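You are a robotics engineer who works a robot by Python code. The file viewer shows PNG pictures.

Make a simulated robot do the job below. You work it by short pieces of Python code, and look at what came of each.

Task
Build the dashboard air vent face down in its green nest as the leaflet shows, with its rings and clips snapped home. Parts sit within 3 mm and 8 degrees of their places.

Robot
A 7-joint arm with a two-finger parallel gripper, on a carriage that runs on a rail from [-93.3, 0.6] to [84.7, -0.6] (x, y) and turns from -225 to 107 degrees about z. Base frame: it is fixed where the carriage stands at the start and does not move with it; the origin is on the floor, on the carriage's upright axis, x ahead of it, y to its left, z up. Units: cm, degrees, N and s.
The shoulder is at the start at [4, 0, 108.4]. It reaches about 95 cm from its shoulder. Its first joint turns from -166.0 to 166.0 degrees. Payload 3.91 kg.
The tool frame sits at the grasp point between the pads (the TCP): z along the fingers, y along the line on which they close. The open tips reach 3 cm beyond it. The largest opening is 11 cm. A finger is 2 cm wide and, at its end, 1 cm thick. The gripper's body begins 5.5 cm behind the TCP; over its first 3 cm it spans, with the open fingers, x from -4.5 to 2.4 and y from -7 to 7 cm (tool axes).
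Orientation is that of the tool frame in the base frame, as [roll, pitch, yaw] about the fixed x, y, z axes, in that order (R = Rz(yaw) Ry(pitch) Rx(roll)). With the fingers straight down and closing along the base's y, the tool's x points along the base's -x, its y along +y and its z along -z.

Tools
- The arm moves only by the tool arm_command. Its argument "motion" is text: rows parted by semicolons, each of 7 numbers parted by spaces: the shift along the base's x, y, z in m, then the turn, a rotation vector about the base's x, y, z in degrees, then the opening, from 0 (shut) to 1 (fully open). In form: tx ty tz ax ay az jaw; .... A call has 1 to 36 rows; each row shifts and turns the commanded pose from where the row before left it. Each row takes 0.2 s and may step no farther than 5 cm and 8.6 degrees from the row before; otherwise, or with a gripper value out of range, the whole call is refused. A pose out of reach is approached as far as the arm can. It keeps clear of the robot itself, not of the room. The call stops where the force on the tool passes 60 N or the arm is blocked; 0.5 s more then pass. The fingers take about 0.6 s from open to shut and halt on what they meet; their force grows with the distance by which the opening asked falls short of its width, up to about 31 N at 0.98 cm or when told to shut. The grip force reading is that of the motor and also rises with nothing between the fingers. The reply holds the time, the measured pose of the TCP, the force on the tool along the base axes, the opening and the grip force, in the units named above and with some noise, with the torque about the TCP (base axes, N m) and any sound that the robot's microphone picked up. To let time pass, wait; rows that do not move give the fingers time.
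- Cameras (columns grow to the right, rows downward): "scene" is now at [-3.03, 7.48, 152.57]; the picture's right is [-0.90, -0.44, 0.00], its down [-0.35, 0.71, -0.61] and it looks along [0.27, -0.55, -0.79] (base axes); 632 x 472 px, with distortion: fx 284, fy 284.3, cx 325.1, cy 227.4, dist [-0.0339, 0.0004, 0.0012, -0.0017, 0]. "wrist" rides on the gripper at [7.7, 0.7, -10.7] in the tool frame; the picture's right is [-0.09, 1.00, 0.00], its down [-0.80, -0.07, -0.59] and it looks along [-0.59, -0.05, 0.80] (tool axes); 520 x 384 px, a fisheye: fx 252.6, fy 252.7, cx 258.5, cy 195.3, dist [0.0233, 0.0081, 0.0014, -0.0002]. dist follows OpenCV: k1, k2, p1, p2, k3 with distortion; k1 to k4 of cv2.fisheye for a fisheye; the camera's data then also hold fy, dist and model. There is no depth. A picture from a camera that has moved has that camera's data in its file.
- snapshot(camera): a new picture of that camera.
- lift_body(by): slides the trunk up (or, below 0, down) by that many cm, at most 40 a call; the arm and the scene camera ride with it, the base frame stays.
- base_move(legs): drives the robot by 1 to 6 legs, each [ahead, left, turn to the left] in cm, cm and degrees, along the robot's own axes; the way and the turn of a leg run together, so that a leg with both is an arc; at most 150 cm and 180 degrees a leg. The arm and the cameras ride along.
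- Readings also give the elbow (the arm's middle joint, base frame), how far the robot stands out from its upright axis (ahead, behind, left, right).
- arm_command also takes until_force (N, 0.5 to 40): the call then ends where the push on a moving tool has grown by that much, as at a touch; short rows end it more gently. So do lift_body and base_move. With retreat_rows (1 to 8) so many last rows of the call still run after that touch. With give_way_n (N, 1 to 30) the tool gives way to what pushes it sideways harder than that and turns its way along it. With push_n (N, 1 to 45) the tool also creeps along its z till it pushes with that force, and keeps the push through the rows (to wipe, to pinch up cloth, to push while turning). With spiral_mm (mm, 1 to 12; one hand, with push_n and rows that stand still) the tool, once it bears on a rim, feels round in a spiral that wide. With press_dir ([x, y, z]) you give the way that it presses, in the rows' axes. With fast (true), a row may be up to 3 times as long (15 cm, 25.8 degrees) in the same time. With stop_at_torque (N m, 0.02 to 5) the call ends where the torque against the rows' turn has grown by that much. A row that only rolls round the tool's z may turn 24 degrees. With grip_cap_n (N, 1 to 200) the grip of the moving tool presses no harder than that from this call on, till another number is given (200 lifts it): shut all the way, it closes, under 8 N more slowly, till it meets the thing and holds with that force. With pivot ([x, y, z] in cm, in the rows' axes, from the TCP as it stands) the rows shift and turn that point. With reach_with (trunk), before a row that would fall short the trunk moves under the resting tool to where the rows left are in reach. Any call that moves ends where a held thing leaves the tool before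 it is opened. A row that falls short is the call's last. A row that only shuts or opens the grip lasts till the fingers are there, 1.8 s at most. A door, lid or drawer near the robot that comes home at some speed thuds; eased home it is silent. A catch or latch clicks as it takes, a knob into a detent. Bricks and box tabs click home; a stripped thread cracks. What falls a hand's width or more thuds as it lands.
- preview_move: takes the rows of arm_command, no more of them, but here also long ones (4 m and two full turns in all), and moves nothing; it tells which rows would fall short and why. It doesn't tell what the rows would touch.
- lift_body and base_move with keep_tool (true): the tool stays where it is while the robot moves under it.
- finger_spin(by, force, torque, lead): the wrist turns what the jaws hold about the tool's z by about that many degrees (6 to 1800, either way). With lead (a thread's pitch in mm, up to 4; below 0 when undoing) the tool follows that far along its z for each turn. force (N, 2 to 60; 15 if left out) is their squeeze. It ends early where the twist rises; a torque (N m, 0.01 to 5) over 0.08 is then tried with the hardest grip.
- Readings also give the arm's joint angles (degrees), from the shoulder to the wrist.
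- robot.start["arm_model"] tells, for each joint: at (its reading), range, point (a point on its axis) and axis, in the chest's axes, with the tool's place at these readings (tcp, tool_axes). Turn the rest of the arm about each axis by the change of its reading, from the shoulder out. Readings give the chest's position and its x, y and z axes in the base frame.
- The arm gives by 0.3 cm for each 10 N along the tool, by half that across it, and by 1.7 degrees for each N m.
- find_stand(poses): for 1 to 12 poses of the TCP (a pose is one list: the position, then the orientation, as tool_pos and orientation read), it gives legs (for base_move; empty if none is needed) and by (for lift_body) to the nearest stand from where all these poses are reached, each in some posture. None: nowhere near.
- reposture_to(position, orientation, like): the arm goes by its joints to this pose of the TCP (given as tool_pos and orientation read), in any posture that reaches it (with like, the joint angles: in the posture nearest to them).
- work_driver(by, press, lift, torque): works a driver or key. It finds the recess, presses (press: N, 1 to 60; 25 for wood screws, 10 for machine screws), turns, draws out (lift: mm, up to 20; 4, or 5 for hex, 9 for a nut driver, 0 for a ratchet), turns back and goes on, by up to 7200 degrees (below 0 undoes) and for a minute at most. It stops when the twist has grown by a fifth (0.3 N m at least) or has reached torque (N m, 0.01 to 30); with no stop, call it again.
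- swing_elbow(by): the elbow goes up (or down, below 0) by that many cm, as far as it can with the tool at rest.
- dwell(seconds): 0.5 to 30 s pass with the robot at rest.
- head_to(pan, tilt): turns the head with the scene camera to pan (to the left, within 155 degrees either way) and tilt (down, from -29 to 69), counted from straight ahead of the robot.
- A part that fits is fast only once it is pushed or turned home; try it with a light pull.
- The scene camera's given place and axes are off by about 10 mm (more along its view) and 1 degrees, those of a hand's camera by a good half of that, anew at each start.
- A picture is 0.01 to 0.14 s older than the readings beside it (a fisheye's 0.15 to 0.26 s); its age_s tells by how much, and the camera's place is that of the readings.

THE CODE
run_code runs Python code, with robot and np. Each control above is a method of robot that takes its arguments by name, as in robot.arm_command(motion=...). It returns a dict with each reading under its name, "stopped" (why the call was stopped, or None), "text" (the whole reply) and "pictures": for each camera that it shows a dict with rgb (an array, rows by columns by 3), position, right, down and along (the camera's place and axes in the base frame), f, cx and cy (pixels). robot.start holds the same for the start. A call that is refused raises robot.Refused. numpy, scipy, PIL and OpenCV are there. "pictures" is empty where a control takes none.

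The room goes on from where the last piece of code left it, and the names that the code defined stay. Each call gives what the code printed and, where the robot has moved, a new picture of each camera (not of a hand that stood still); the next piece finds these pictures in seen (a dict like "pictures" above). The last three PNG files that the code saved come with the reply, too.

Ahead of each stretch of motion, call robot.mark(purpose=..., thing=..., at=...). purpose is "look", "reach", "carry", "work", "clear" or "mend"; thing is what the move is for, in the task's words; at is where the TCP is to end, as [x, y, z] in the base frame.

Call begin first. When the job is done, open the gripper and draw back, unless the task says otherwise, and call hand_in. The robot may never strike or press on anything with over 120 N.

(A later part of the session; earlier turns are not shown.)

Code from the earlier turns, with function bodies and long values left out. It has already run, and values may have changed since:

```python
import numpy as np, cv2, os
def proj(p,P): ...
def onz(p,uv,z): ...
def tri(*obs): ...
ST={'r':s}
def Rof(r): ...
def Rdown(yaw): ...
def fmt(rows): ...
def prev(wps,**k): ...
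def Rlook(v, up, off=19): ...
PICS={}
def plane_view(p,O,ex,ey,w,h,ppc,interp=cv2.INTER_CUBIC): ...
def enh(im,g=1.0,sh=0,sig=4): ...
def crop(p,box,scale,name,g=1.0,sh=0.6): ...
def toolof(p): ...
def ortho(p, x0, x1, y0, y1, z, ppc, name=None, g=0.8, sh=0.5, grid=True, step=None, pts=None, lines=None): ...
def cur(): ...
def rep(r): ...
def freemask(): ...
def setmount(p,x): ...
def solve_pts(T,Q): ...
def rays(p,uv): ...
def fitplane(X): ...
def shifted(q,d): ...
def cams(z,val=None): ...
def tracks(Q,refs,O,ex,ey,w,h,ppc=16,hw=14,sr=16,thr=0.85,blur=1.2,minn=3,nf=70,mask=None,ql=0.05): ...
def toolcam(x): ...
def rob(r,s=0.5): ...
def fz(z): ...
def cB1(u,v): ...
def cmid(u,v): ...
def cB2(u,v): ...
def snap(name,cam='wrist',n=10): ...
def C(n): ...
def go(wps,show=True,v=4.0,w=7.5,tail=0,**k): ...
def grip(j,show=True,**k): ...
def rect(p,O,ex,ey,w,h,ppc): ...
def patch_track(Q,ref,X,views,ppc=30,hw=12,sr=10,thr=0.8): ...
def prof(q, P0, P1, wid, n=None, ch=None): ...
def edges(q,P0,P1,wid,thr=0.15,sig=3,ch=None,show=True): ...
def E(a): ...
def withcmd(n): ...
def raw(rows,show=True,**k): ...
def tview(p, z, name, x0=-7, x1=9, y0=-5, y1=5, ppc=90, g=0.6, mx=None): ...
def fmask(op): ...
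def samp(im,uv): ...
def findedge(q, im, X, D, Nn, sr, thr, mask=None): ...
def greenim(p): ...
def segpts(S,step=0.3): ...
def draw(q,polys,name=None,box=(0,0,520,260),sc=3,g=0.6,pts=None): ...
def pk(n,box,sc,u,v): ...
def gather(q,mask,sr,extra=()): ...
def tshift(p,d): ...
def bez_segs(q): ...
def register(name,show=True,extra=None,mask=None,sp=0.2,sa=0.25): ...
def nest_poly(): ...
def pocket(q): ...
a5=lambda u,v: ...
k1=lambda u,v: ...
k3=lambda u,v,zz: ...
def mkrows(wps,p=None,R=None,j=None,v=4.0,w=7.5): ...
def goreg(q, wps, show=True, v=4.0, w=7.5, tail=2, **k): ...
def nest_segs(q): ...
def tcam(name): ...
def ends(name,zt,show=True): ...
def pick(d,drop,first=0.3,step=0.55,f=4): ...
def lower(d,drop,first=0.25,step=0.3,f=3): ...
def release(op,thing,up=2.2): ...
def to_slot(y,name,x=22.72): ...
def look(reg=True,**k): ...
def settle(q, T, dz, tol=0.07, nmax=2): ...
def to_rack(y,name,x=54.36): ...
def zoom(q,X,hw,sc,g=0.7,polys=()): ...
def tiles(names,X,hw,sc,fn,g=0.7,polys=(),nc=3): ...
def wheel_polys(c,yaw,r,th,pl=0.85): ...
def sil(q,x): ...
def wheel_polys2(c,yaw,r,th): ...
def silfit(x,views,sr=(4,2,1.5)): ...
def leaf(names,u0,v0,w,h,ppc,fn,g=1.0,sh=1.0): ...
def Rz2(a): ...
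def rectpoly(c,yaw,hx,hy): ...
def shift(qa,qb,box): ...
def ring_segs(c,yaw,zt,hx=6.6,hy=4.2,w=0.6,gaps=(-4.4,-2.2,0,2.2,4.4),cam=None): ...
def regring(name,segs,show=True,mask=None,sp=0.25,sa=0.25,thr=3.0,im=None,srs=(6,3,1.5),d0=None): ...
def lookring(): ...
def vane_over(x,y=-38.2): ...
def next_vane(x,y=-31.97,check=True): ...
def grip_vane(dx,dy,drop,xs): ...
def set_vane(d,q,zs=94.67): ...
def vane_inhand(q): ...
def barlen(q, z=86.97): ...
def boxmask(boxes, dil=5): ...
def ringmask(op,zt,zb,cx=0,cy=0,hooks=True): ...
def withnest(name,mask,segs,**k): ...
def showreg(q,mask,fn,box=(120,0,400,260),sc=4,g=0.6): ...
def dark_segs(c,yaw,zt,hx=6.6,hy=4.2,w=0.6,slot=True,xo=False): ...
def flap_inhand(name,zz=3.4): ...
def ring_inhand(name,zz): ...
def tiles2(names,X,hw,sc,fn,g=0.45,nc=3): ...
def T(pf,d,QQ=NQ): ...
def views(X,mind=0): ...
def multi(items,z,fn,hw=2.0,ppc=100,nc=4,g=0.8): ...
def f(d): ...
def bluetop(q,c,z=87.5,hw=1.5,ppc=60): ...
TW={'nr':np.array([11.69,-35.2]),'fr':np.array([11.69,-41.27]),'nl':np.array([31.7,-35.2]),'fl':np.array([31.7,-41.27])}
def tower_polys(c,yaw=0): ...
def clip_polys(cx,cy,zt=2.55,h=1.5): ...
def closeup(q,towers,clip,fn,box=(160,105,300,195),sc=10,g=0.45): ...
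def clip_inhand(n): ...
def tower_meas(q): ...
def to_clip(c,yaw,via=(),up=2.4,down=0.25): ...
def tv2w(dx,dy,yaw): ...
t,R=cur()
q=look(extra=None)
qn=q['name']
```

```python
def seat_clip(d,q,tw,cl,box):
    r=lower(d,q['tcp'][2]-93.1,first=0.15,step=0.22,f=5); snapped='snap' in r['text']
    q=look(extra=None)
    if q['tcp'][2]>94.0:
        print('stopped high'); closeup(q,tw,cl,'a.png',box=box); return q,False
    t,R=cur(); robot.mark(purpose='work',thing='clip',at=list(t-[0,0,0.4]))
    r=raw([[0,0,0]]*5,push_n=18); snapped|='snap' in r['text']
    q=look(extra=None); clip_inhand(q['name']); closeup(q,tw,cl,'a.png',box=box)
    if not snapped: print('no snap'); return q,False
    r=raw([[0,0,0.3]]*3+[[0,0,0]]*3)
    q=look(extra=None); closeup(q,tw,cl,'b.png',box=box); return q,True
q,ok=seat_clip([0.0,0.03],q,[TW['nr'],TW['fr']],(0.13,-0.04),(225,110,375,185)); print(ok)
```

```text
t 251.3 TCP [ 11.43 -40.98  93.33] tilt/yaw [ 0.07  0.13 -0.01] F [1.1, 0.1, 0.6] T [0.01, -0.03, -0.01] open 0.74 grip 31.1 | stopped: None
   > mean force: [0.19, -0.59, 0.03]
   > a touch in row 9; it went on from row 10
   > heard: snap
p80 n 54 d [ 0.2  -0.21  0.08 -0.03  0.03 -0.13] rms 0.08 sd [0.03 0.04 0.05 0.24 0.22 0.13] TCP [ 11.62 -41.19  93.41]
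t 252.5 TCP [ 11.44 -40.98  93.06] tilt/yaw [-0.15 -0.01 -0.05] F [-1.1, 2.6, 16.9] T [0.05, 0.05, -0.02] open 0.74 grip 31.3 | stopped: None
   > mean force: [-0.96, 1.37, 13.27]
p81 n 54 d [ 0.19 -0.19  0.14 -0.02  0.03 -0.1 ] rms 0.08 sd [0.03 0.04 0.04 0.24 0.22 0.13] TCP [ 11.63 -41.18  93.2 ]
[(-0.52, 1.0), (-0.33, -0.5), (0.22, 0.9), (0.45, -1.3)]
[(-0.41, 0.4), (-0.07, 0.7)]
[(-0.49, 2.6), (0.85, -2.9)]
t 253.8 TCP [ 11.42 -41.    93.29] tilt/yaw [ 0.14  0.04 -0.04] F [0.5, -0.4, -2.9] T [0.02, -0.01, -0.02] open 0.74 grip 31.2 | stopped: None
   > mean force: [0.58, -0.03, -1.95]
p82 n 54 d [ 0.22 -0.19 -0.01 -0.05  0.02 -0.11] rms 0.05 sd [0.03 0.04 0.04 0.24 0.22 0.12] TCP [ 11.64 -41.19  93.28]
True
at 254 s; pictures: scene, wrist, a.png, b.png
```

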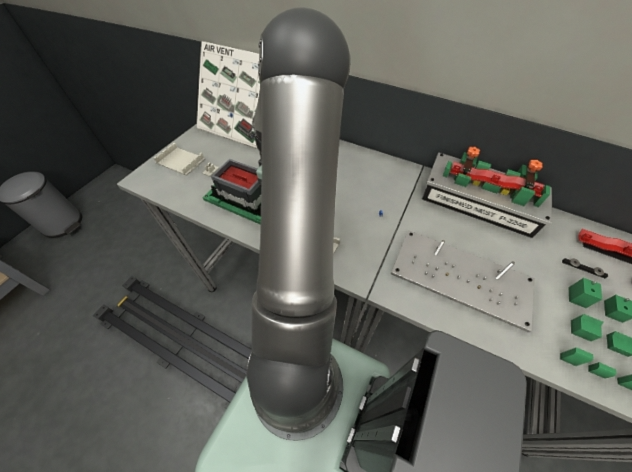

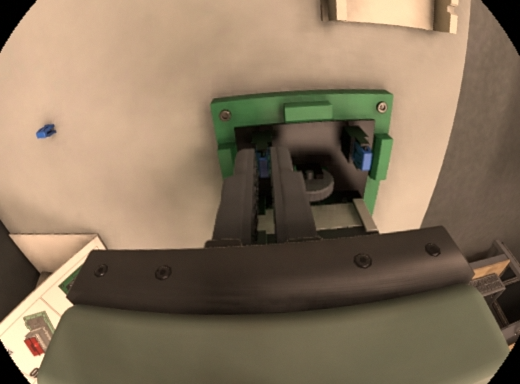

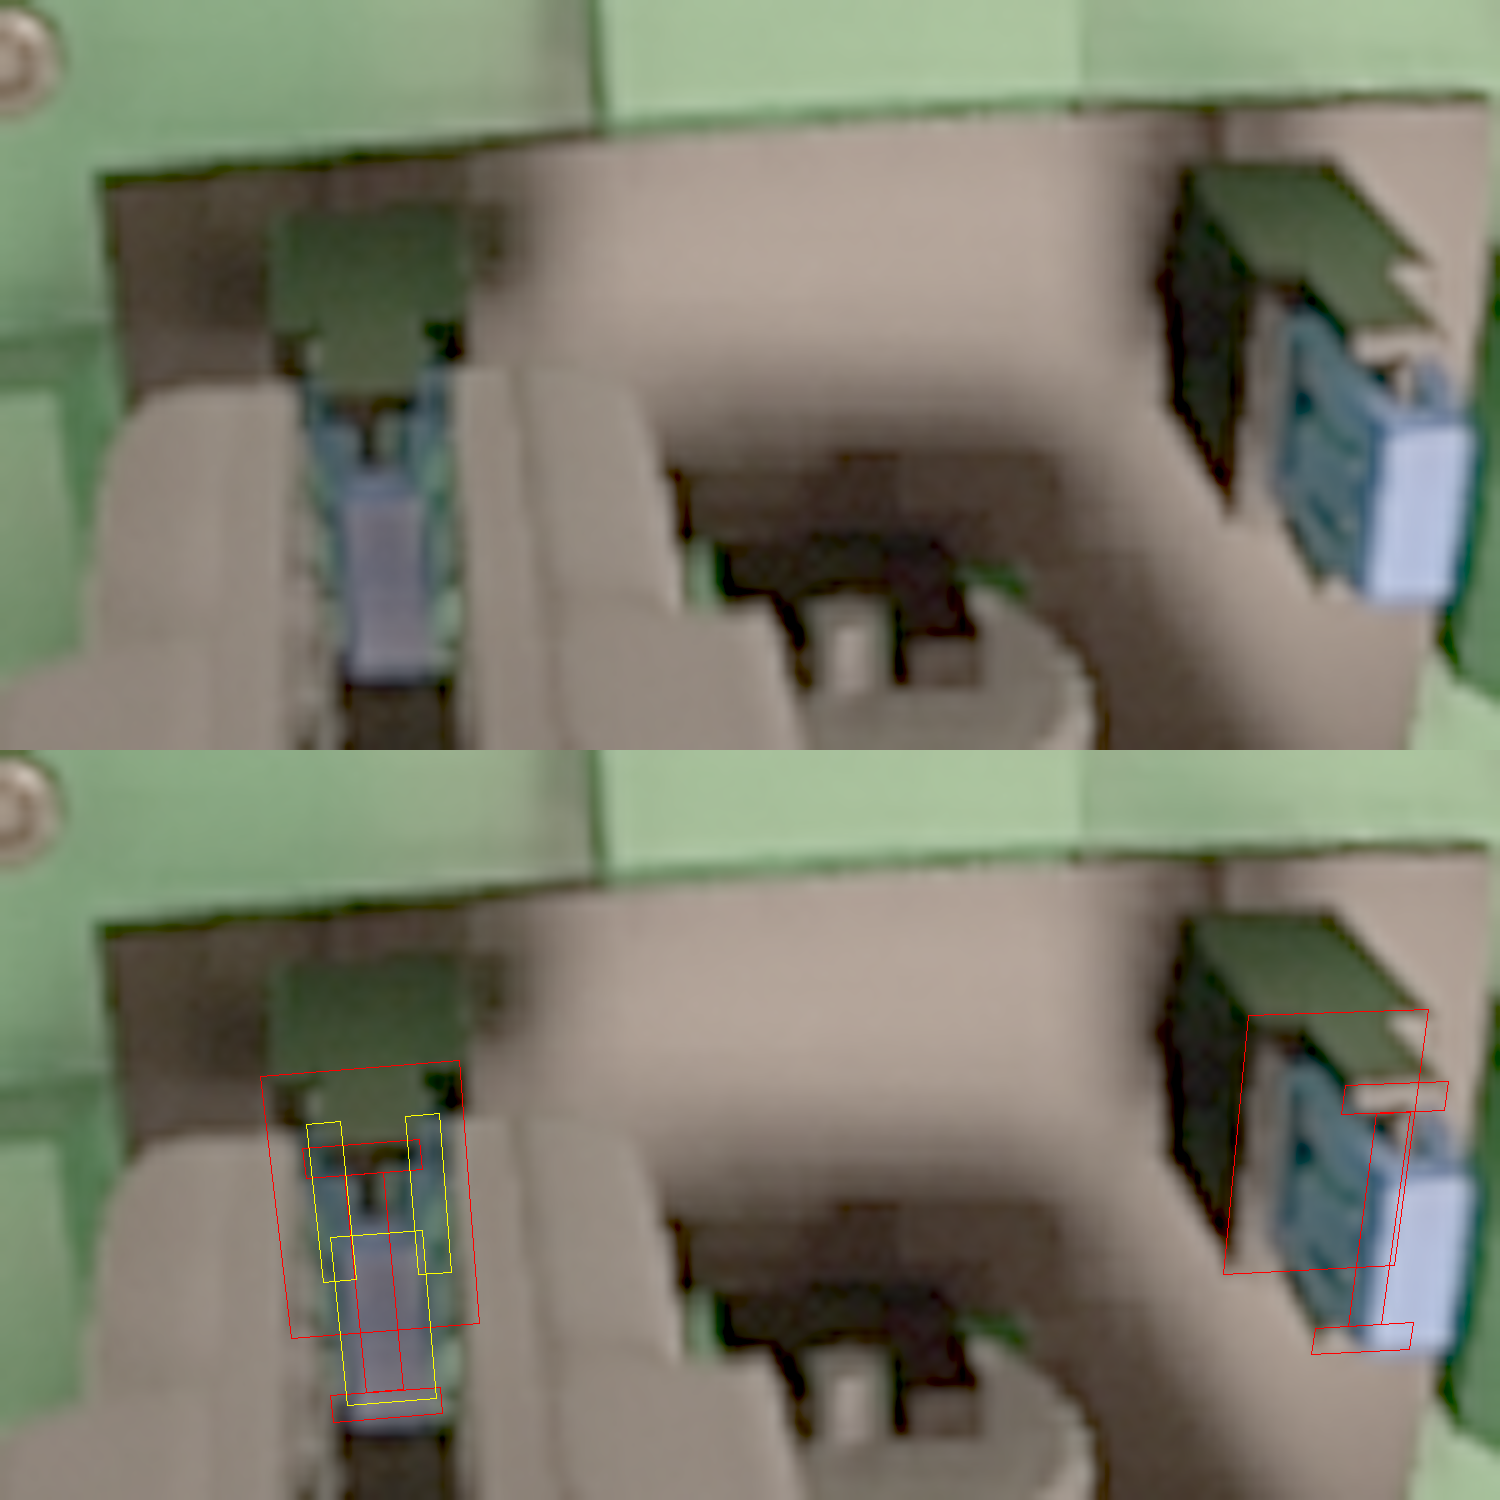

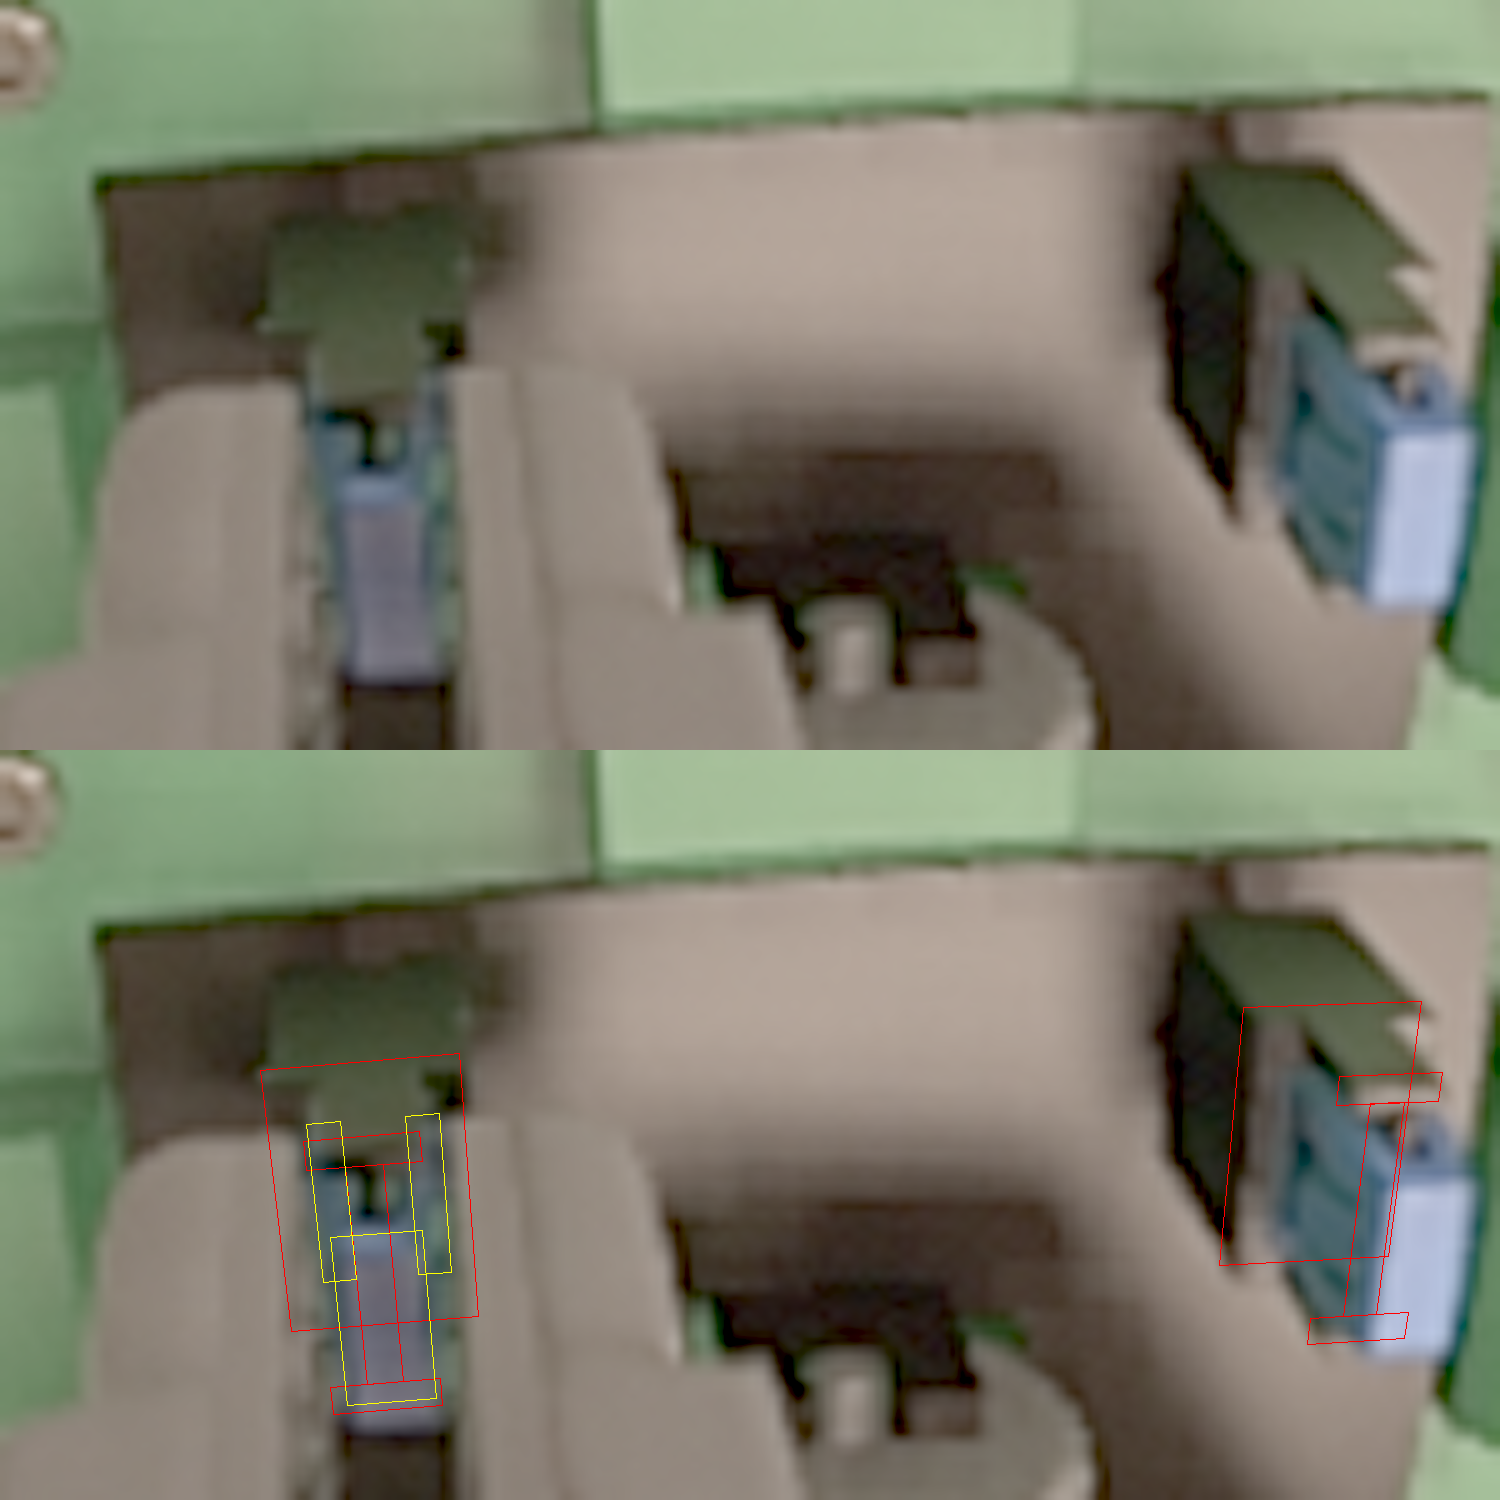

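```python
q1,q=to_clip([-16.55,-51.15],-56,via=[([4,-44,96.0],Rdown(-16),None),([-14,-50.2,95.0],Rdown(-56),None)],down=0.16)
closeup(q1,[TW['nr'],TW['fr']],None,'a.png',box=(225,105,365,180))
t,R=cur()
wD=[([t[0],t[1],92.0],None,None,2.0),([-11,-50,97.5],Rdown(-72),None),([12,-46,101.8],Rdown(-130),None),([30,-42,101.8],Rdown(-178),None),([31.9,-41.2,100.5],Rdown(-180),None),([31.9,-41.2,96.4],None,None),([31.9,-41.2,93.0],None,None)]
prev(wD,w=8.3)
```

```text
t 254.5 TCP [ 11.39 -41.02  93.04] tilt/yaw [ 0.07 -0.03 -0.12] F [-0.4, -0.2, -1.3] T [-0.01, 0.02, -0.01] open 0.74 grip 30.9 | stopped: None
p83 n 54 d [ 0.22 -0.25  0.15 -0.05 -0.01 -0.05] rms 0.12 sd [0.04 0.05 0.05 0.24 0.23 0.13] TCP [ 11.69 -41.22  95.53]
t 258.8 TCP [-16.73 -51.18  91.34] tilt/yaw [  0.    -0.21 -55.86] F [0.2, -0.1, -0.9] T [0.01, 0.02, 0.03] open 1.62 grip 0.1 | stopped: None
   > mean force: [-0.04, -0.02, -0.19]
3.837629848361388 [93.8, 36.0, 6.2, 104.4, -5.6, 39.7, -28.5]
every row is in reach
at 259 s; pictures: scene, wrist, b.png, a.png
```

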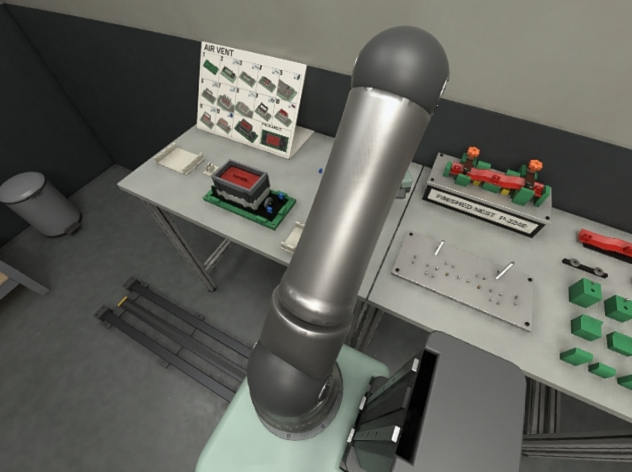

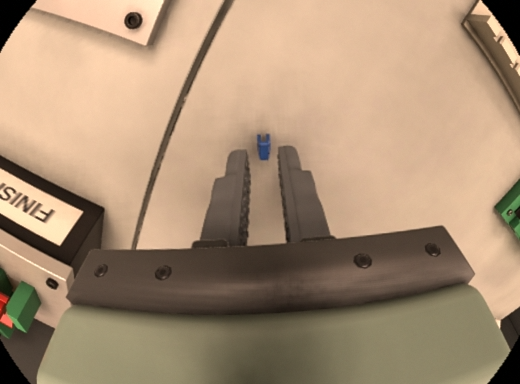

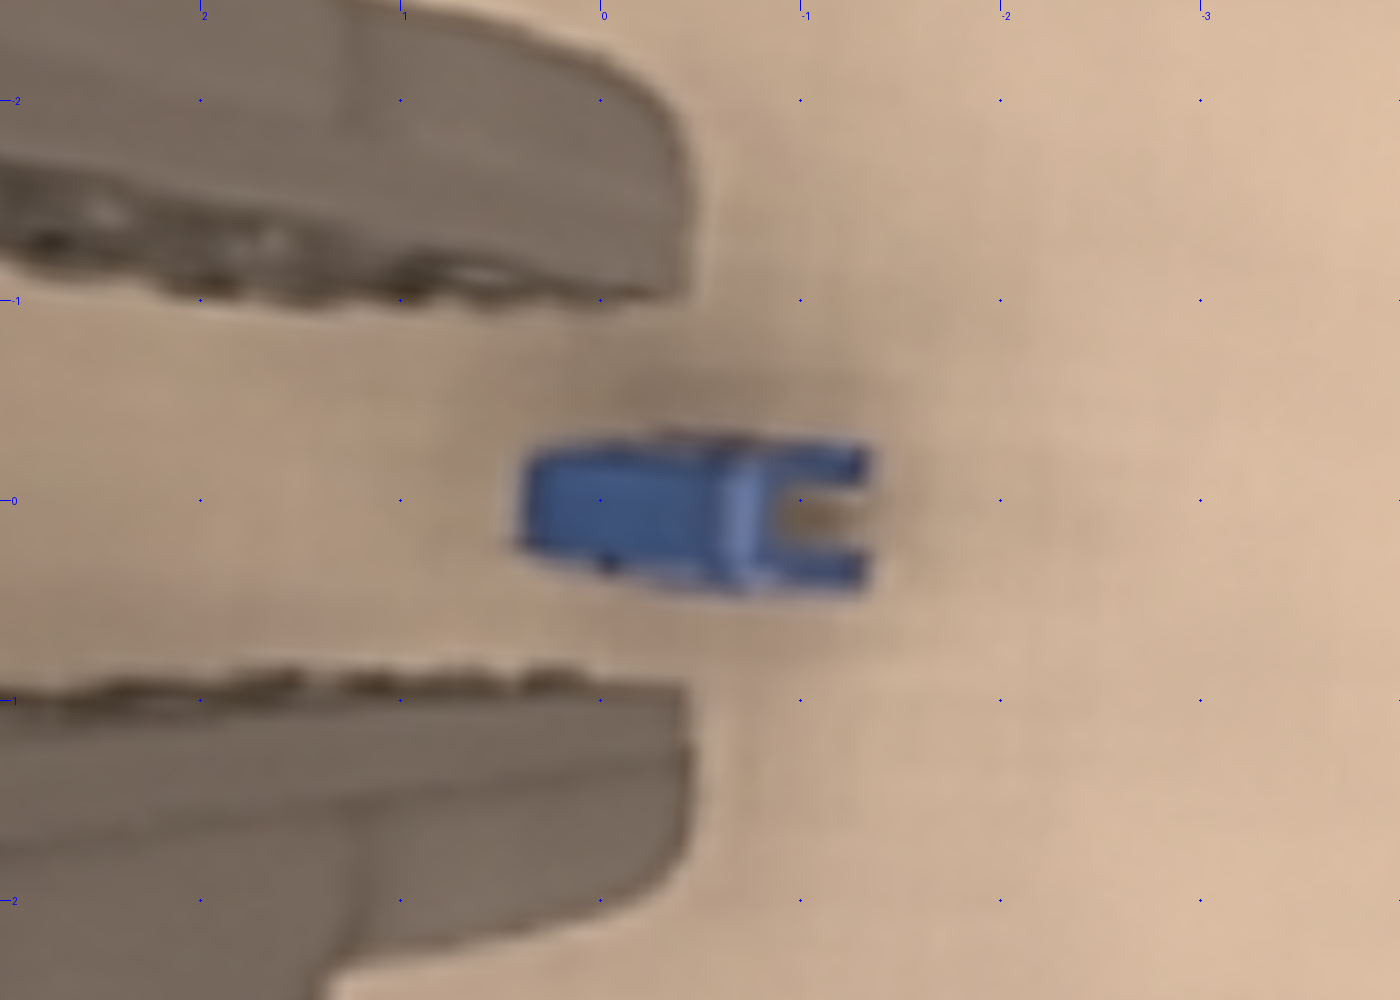

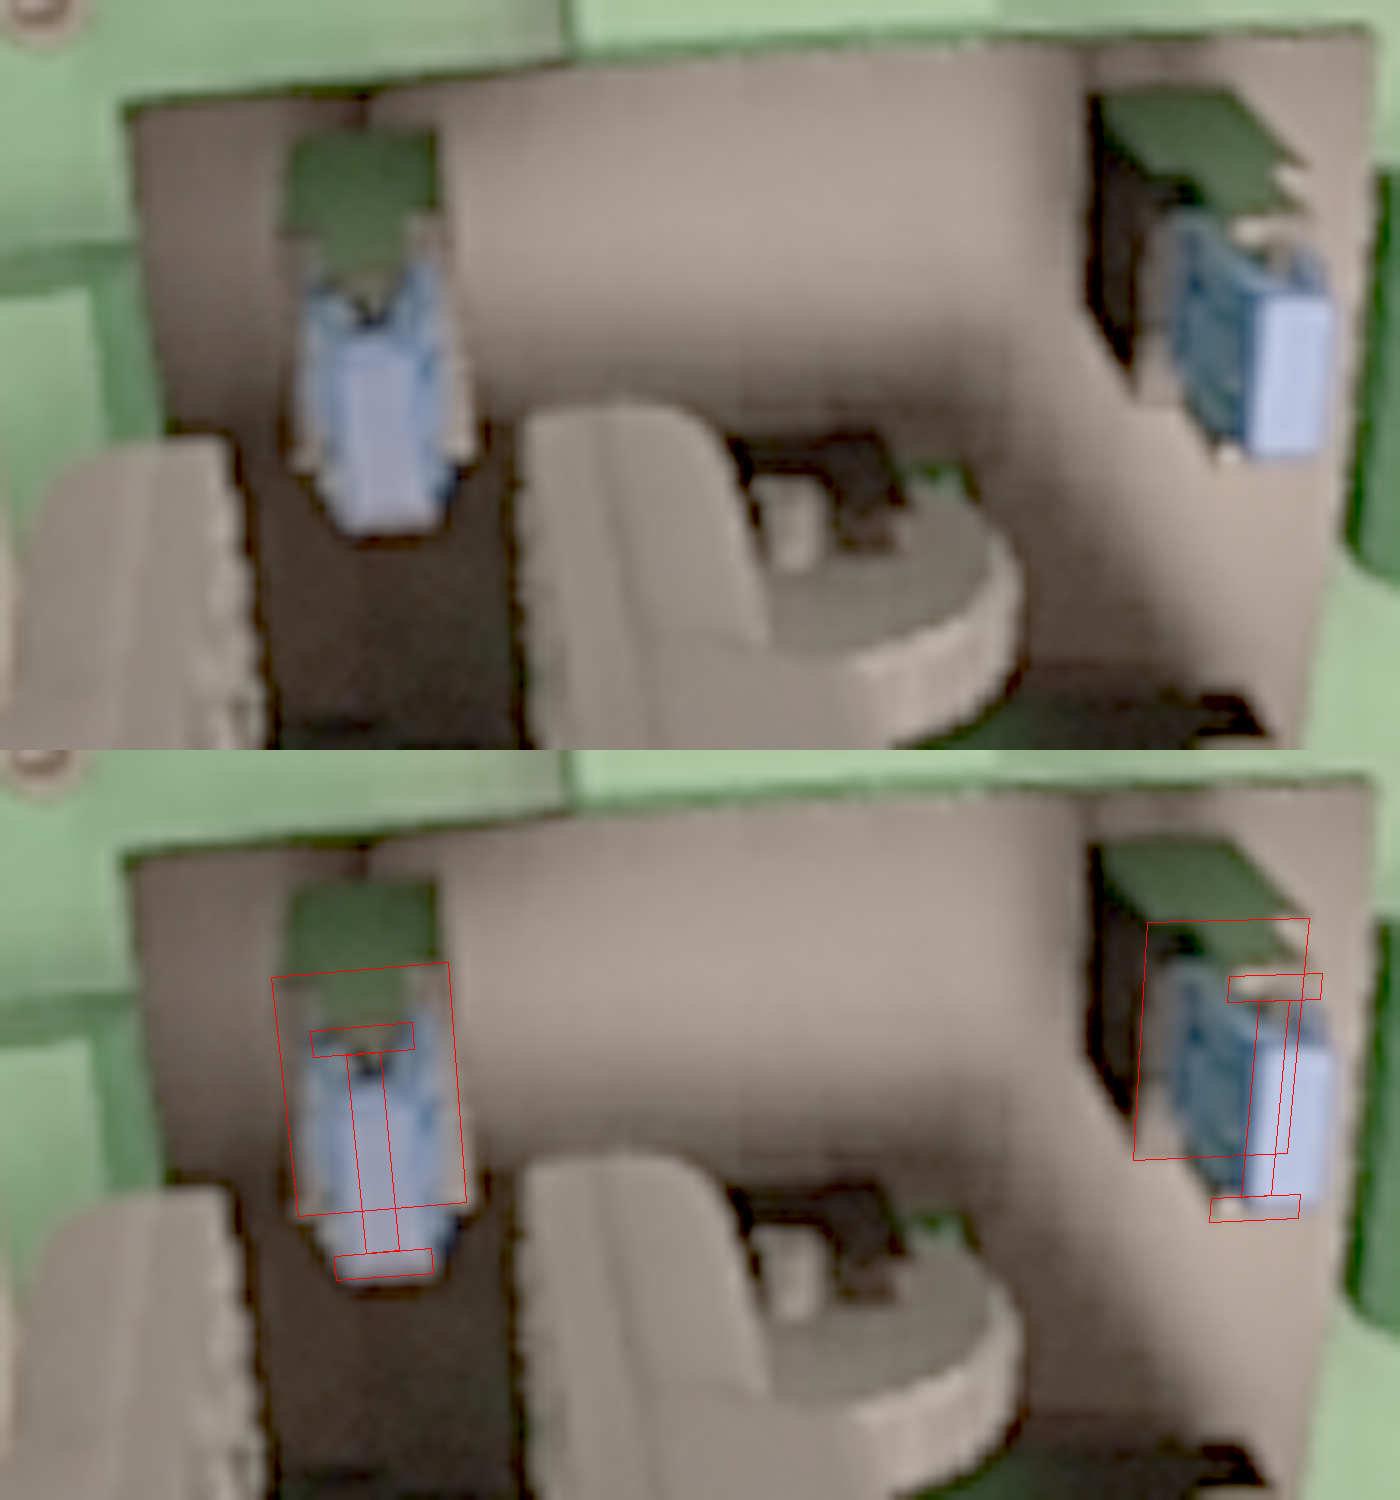

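```python
qd=q; s=PICS['S7']
crop(qd,(0,130,160,340),5,'a.png'); crop(s,(410,135,500,225),11,'b.png')
print(onz(qd,(103,207),86.0), onz(s,(423,198),86.0))
print(tri((qd,(86,295)),(s,(438,153))), tri((qd,(76,262)),(s,(427,183))))
```

```text
[-26.41 -62.93  86.  ] [-24.77 -63.24  86.  ]
(array([-26.02, -82.9 ,  88.07]), [array([ 9.1, 15.8]), array([3.7, 6.2])]) (array([-24.72, -60.82,  93.78]), [array([ 3.6, 10.4]), array([0.8, 2.2])])
at 259 s; pictures: a.png, b.png
```

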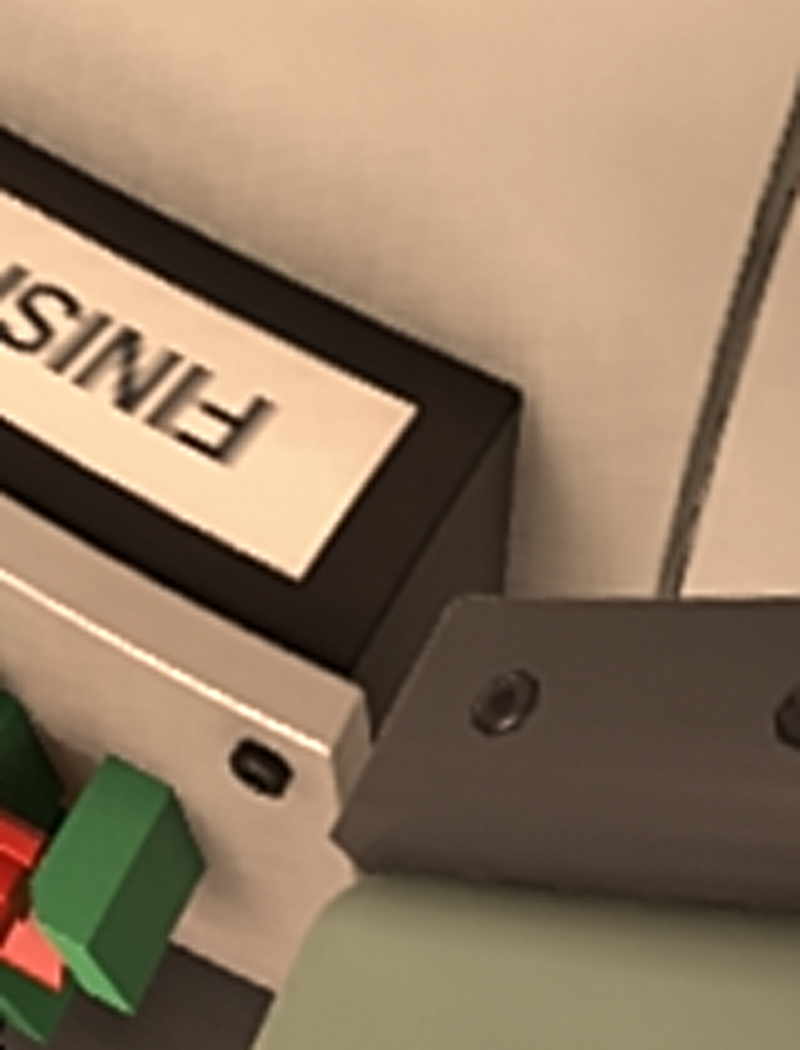

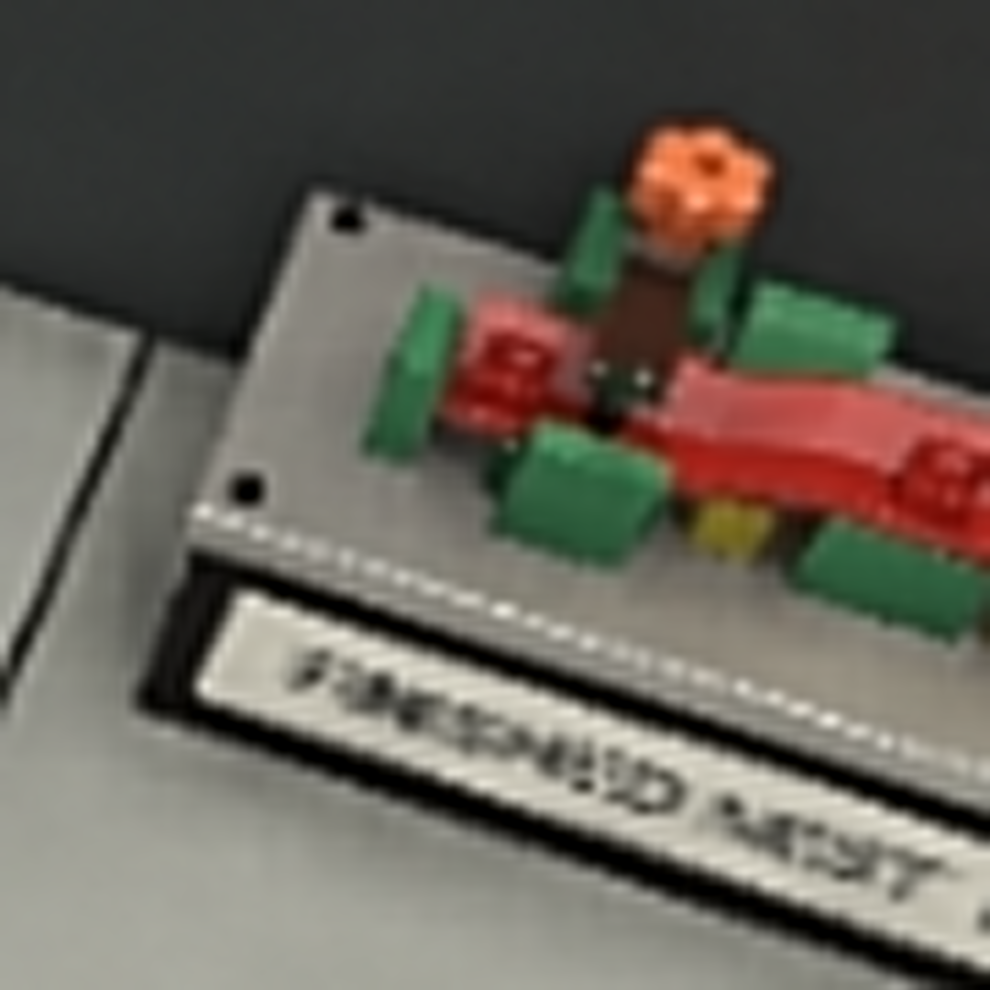

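```python
r=pick(tv2w(-0.15,0.08,-56)+[-1.5],1.38,step=0.4,f=3)
if r and 0.6<r['opening']<0.85:
    q=look(reg=False); clip_inhand(q['name'])
    qt=tview(PICS[q['name']],2.55,'b.png',x0=-3,x1=4,y0=-2.5,y1=2.5,ppc=200,g=0.8)
    robot.mark(purpose='carry',thing='clip',at=[31.75,-41.3,93.4])
    t,R=cur()
    go([(t+[0,0,2.0],None,None,2.0),([-11,-50,97.5],Rdown(-72),None),([12,-46,101.8],Rdown(-130),None),([30,-42,101.8],Rdown(-178),None),([31.9,-41.2,100.5],Rdown(-180),None),([31.8,-41.2,96.6],None,None),([31.8,-41.2,95.0],None,None,0.55)],tail=2,w=8.3)
    q=look(extra=None); qn=q['name']; print(ST['r']['joint angles'])
    closeup(q,[TW['nl'],TW['fl']],(0.08,-0.04),'a.png',box=(160,105,300,180)); tower_meas(q); clip_inhand(qn)
```

```text
t 260.0 TCP [-16.55 -51.12  89.93] tilt/yaw [ -0.05  -0.25 -57.24] F [-0.3, 1.1, 0.5] T [-0.01, 0.04, -0.01] open 1.62 grip 0.0 | stopped: None
t 260.5 TCP [-16.56 -51.11  89.94] tilt/yaw [ -0.05  -0.24 -57.24] F [0.1, -0.1, 0.6] T [0.0, -0.02, 0.03] open 0.75 grip 31.2 | stopped: None
   > mean force: [-0.09, -0.12, 0.18]
[(-0.45, 3.2), (-0.22, -3.0), (0.15, 2.8), (0.4, -3.3)]
[(-0.61, 2.9)]
[(-0.8, 1.4), (-0.74, 1.4), (-0.66, 1.9), (-0.53, -2.3), (0.36, -0.8), (0.52, 2.5), (0.63, -1.1)]
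t 265.2 TCP [ 31.9  -41.14  95.01] tilt/yaw [  0.01   0.21 179.9 ] F [0.8, -0.2, -0.6] T [-0.01, 0.03, -0.04] open 0.76 grip 31.2 | stopped: None
   > mean force: [-0.09, -0.16, -0.29]
p86 n 40 d [ 0.53  0.01  0.07 -0.   -0.14 -0.14] rms 0.13 sd [0.04 0.04 0.06 0.24 0.24 0.15] TCP [ 32.43 -41.12  95.08]
[31.5, 50.2, -14.9, 70.9, 13.3, 60.6, 132.3]
zz 4.72
[(-0.5, -0.7), (-0.36, 1.5), (0.33, -0.8), (0.58, -0.6)]
[(-0.56, 0.5), (-0.43, -0.5), (0.56, -0.6), (0.67, 0.2)]
[(-0.77, 0.3), (-0.63, 0.2), (-0.55, -0.2), (-0.38, -0.3), (-0.25, 0.6), (-0.16, -0.5), (0.07, -0.4), (0.36, -0.3), (0.45, 0.2), (0.67, -0.3)]
[(-0.33, 2.6)]
[(-0.52, 3.0), (-0.21, -2.2), (0.1, 2.0), (0.4, -2.6)]
[(-0.62, 2.5)]
[(-0.79, 6.2), (-0.63, -2.2), (0.51, -3.2), (0.85, 1.9)]
at 265 s; pictures: scene, wrist, b.png, a.png
```

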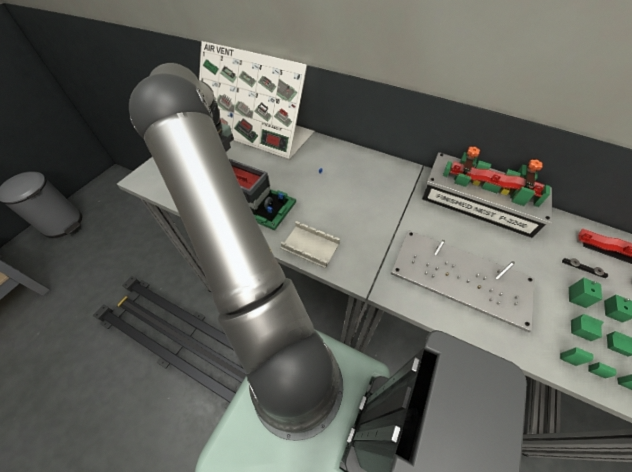

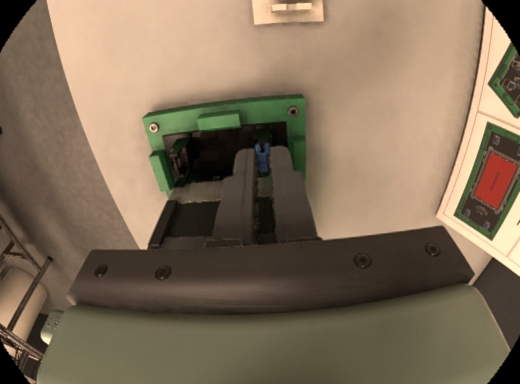

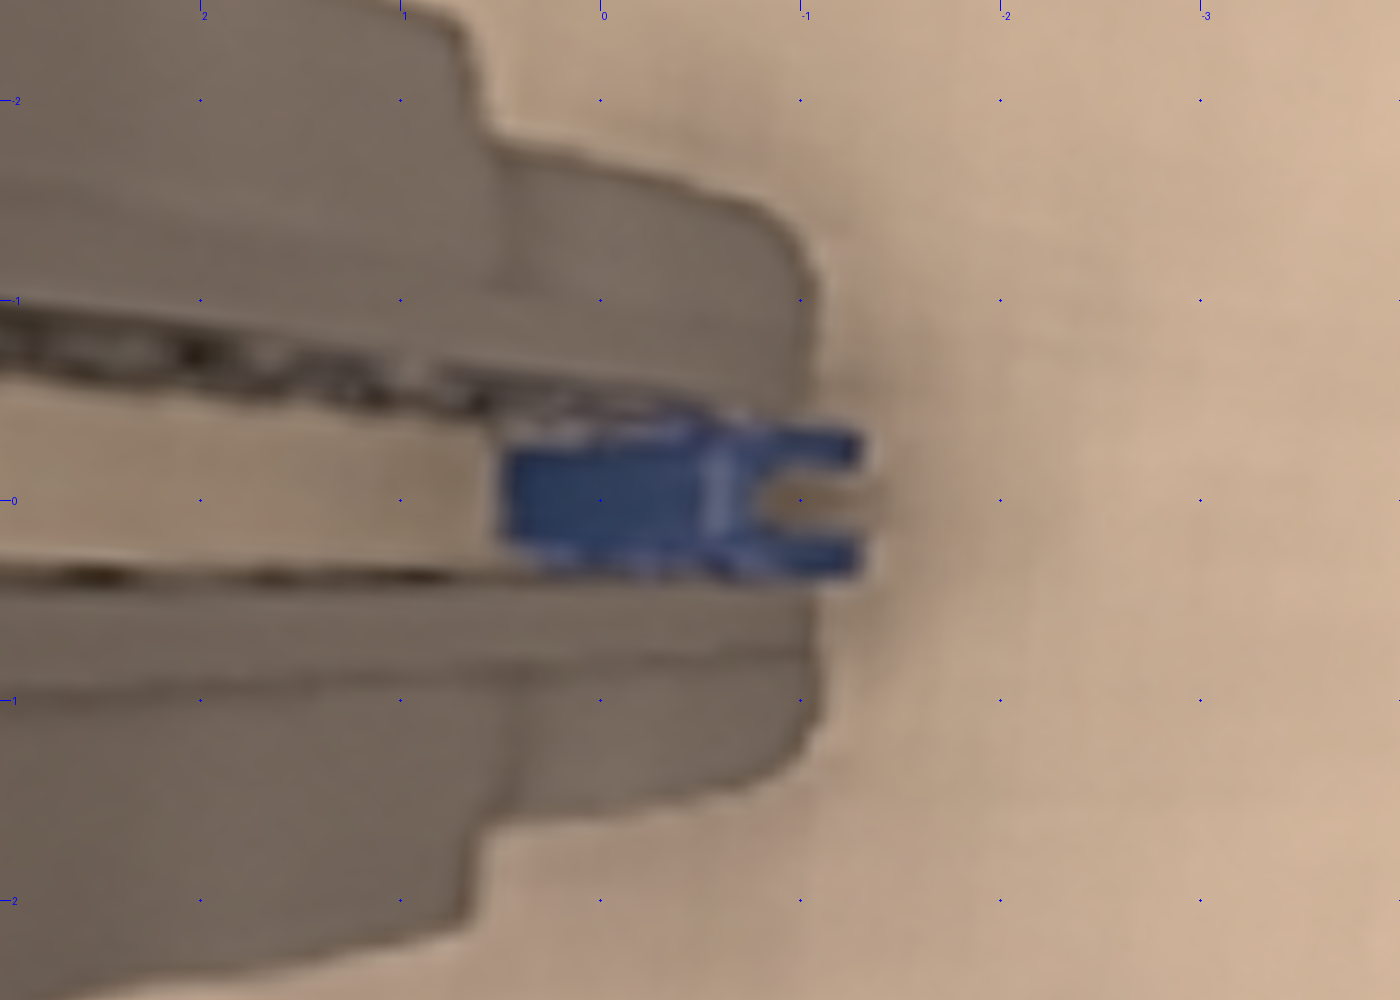

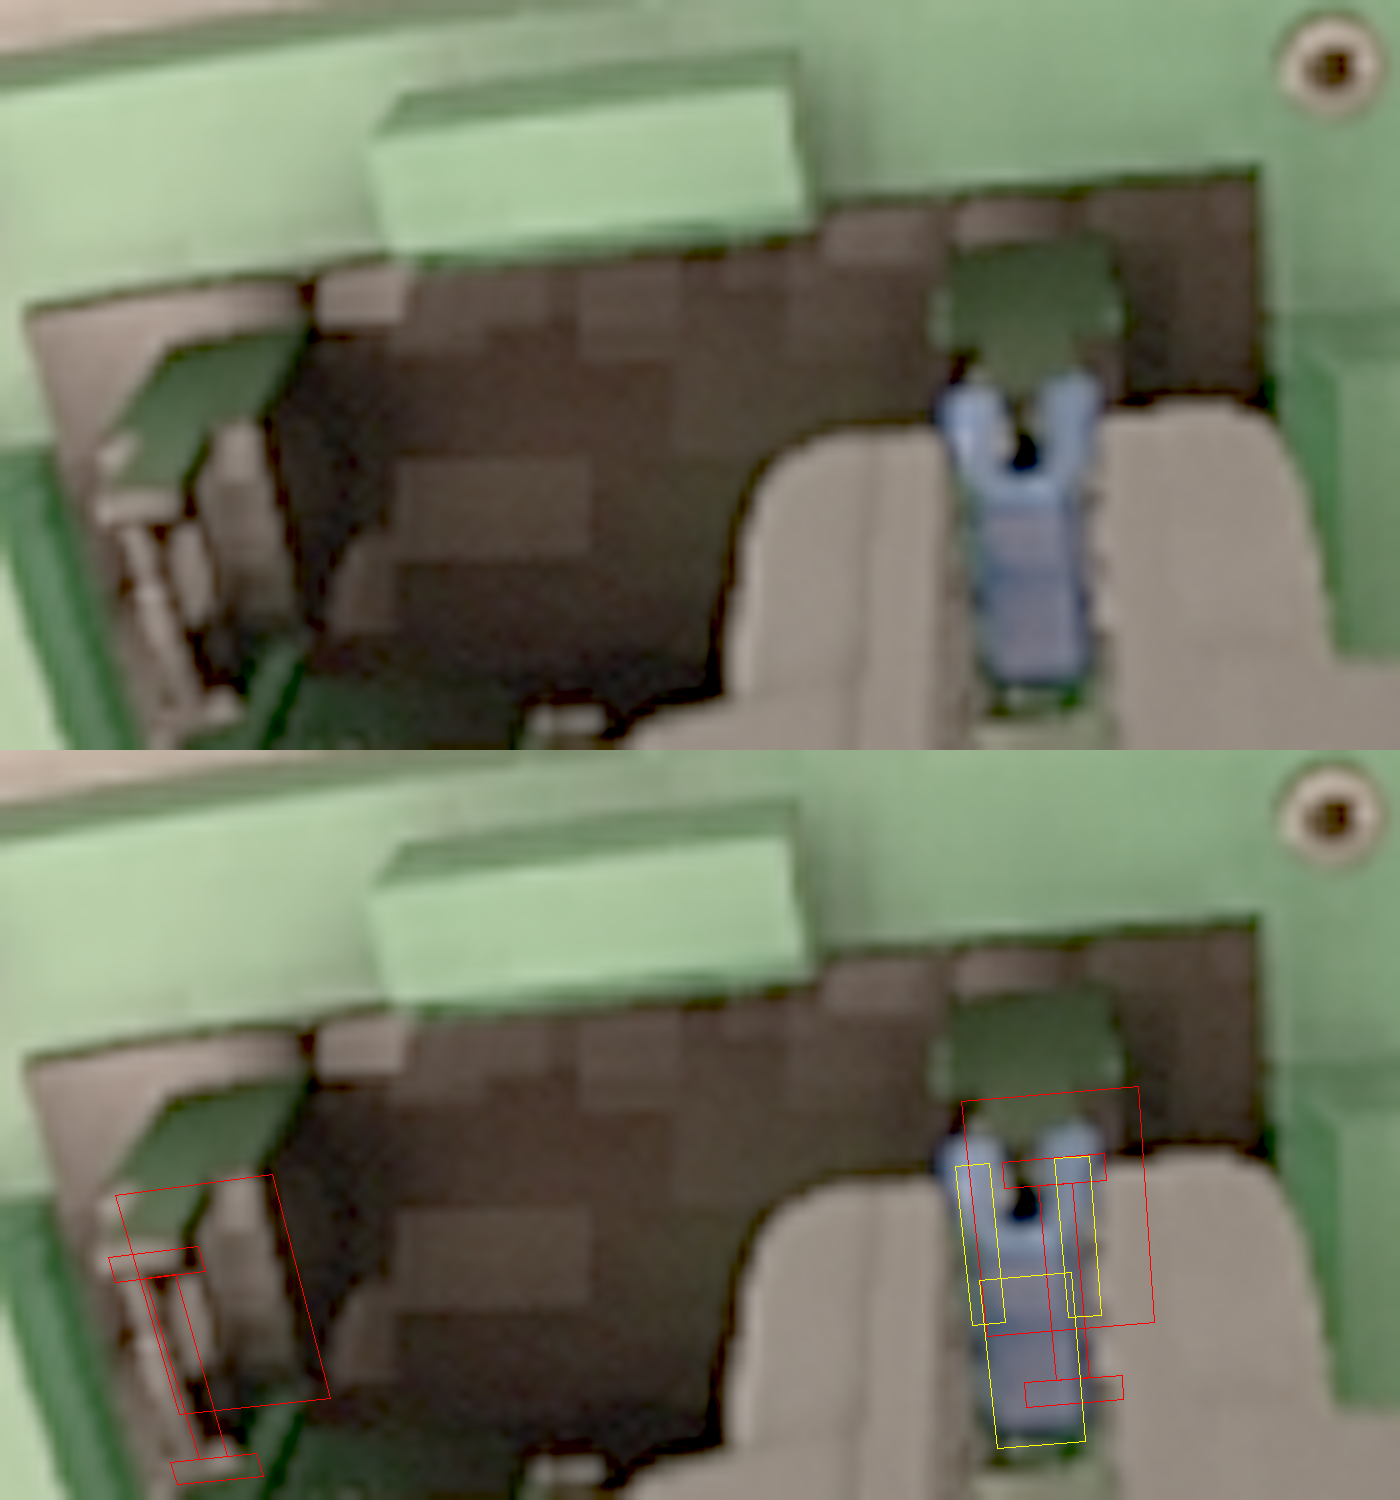

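```python
TW['fl']=np.array([31.77,-41.10]); TW['nl']=np.array([31.77,-35.11])
raw([[-0.36,-0.01,-0.1],[-0.35,-0.01,-0.15],[0,0,0],[0,0,0]],until_force=2.5)
q=look(extra=None,sp=0.6); qn=q['name']
closeup(q,[TW['nl'],TW['fl']],(-0.06,-0.04),'a.png',box=(160,105,300,180)); tower_meas(q)
```

```text
t 266.4 TCP [ 31.19 -41.14  94.71] tilt/yaw [  0.08   0.18 179.95] F [-0.2, -0.4, -0.5] T [0.04, 0.0, 0.01] open 0.76 grip 31.4 | stopped: None
   > mean force: [0.28, 0.19, -0.15]
p87 n 39 d [ 0.43 -0.05  0.22 -0.04 -0.03 -0.2 ] rms 0.16 sd [0.04 0.04 0.06 0.25 0.25 0.15] TCP [ 31.63 -41.18  94.93]
zz 4.57
[(-0.63, -0.4), (-0.45, 0.3), (-0.19, 0.6), (-0.01, -0.8), (0.15, 0.5), (0.39, -0.5)]
[(-0.59, -0.5), (-0.4, 1.7), (-0.28, -0.4), (-0.21, -0.4), (0.24, -1.3), (0.4, 0.3), (0.56, -0.4)]
[(-0.62, 1.8), (-0.53, -0.6), (0.51, -1.1)]
[(-0.41, 4.1)]
at 266 s; pictures: scene, wrist, a.png
```

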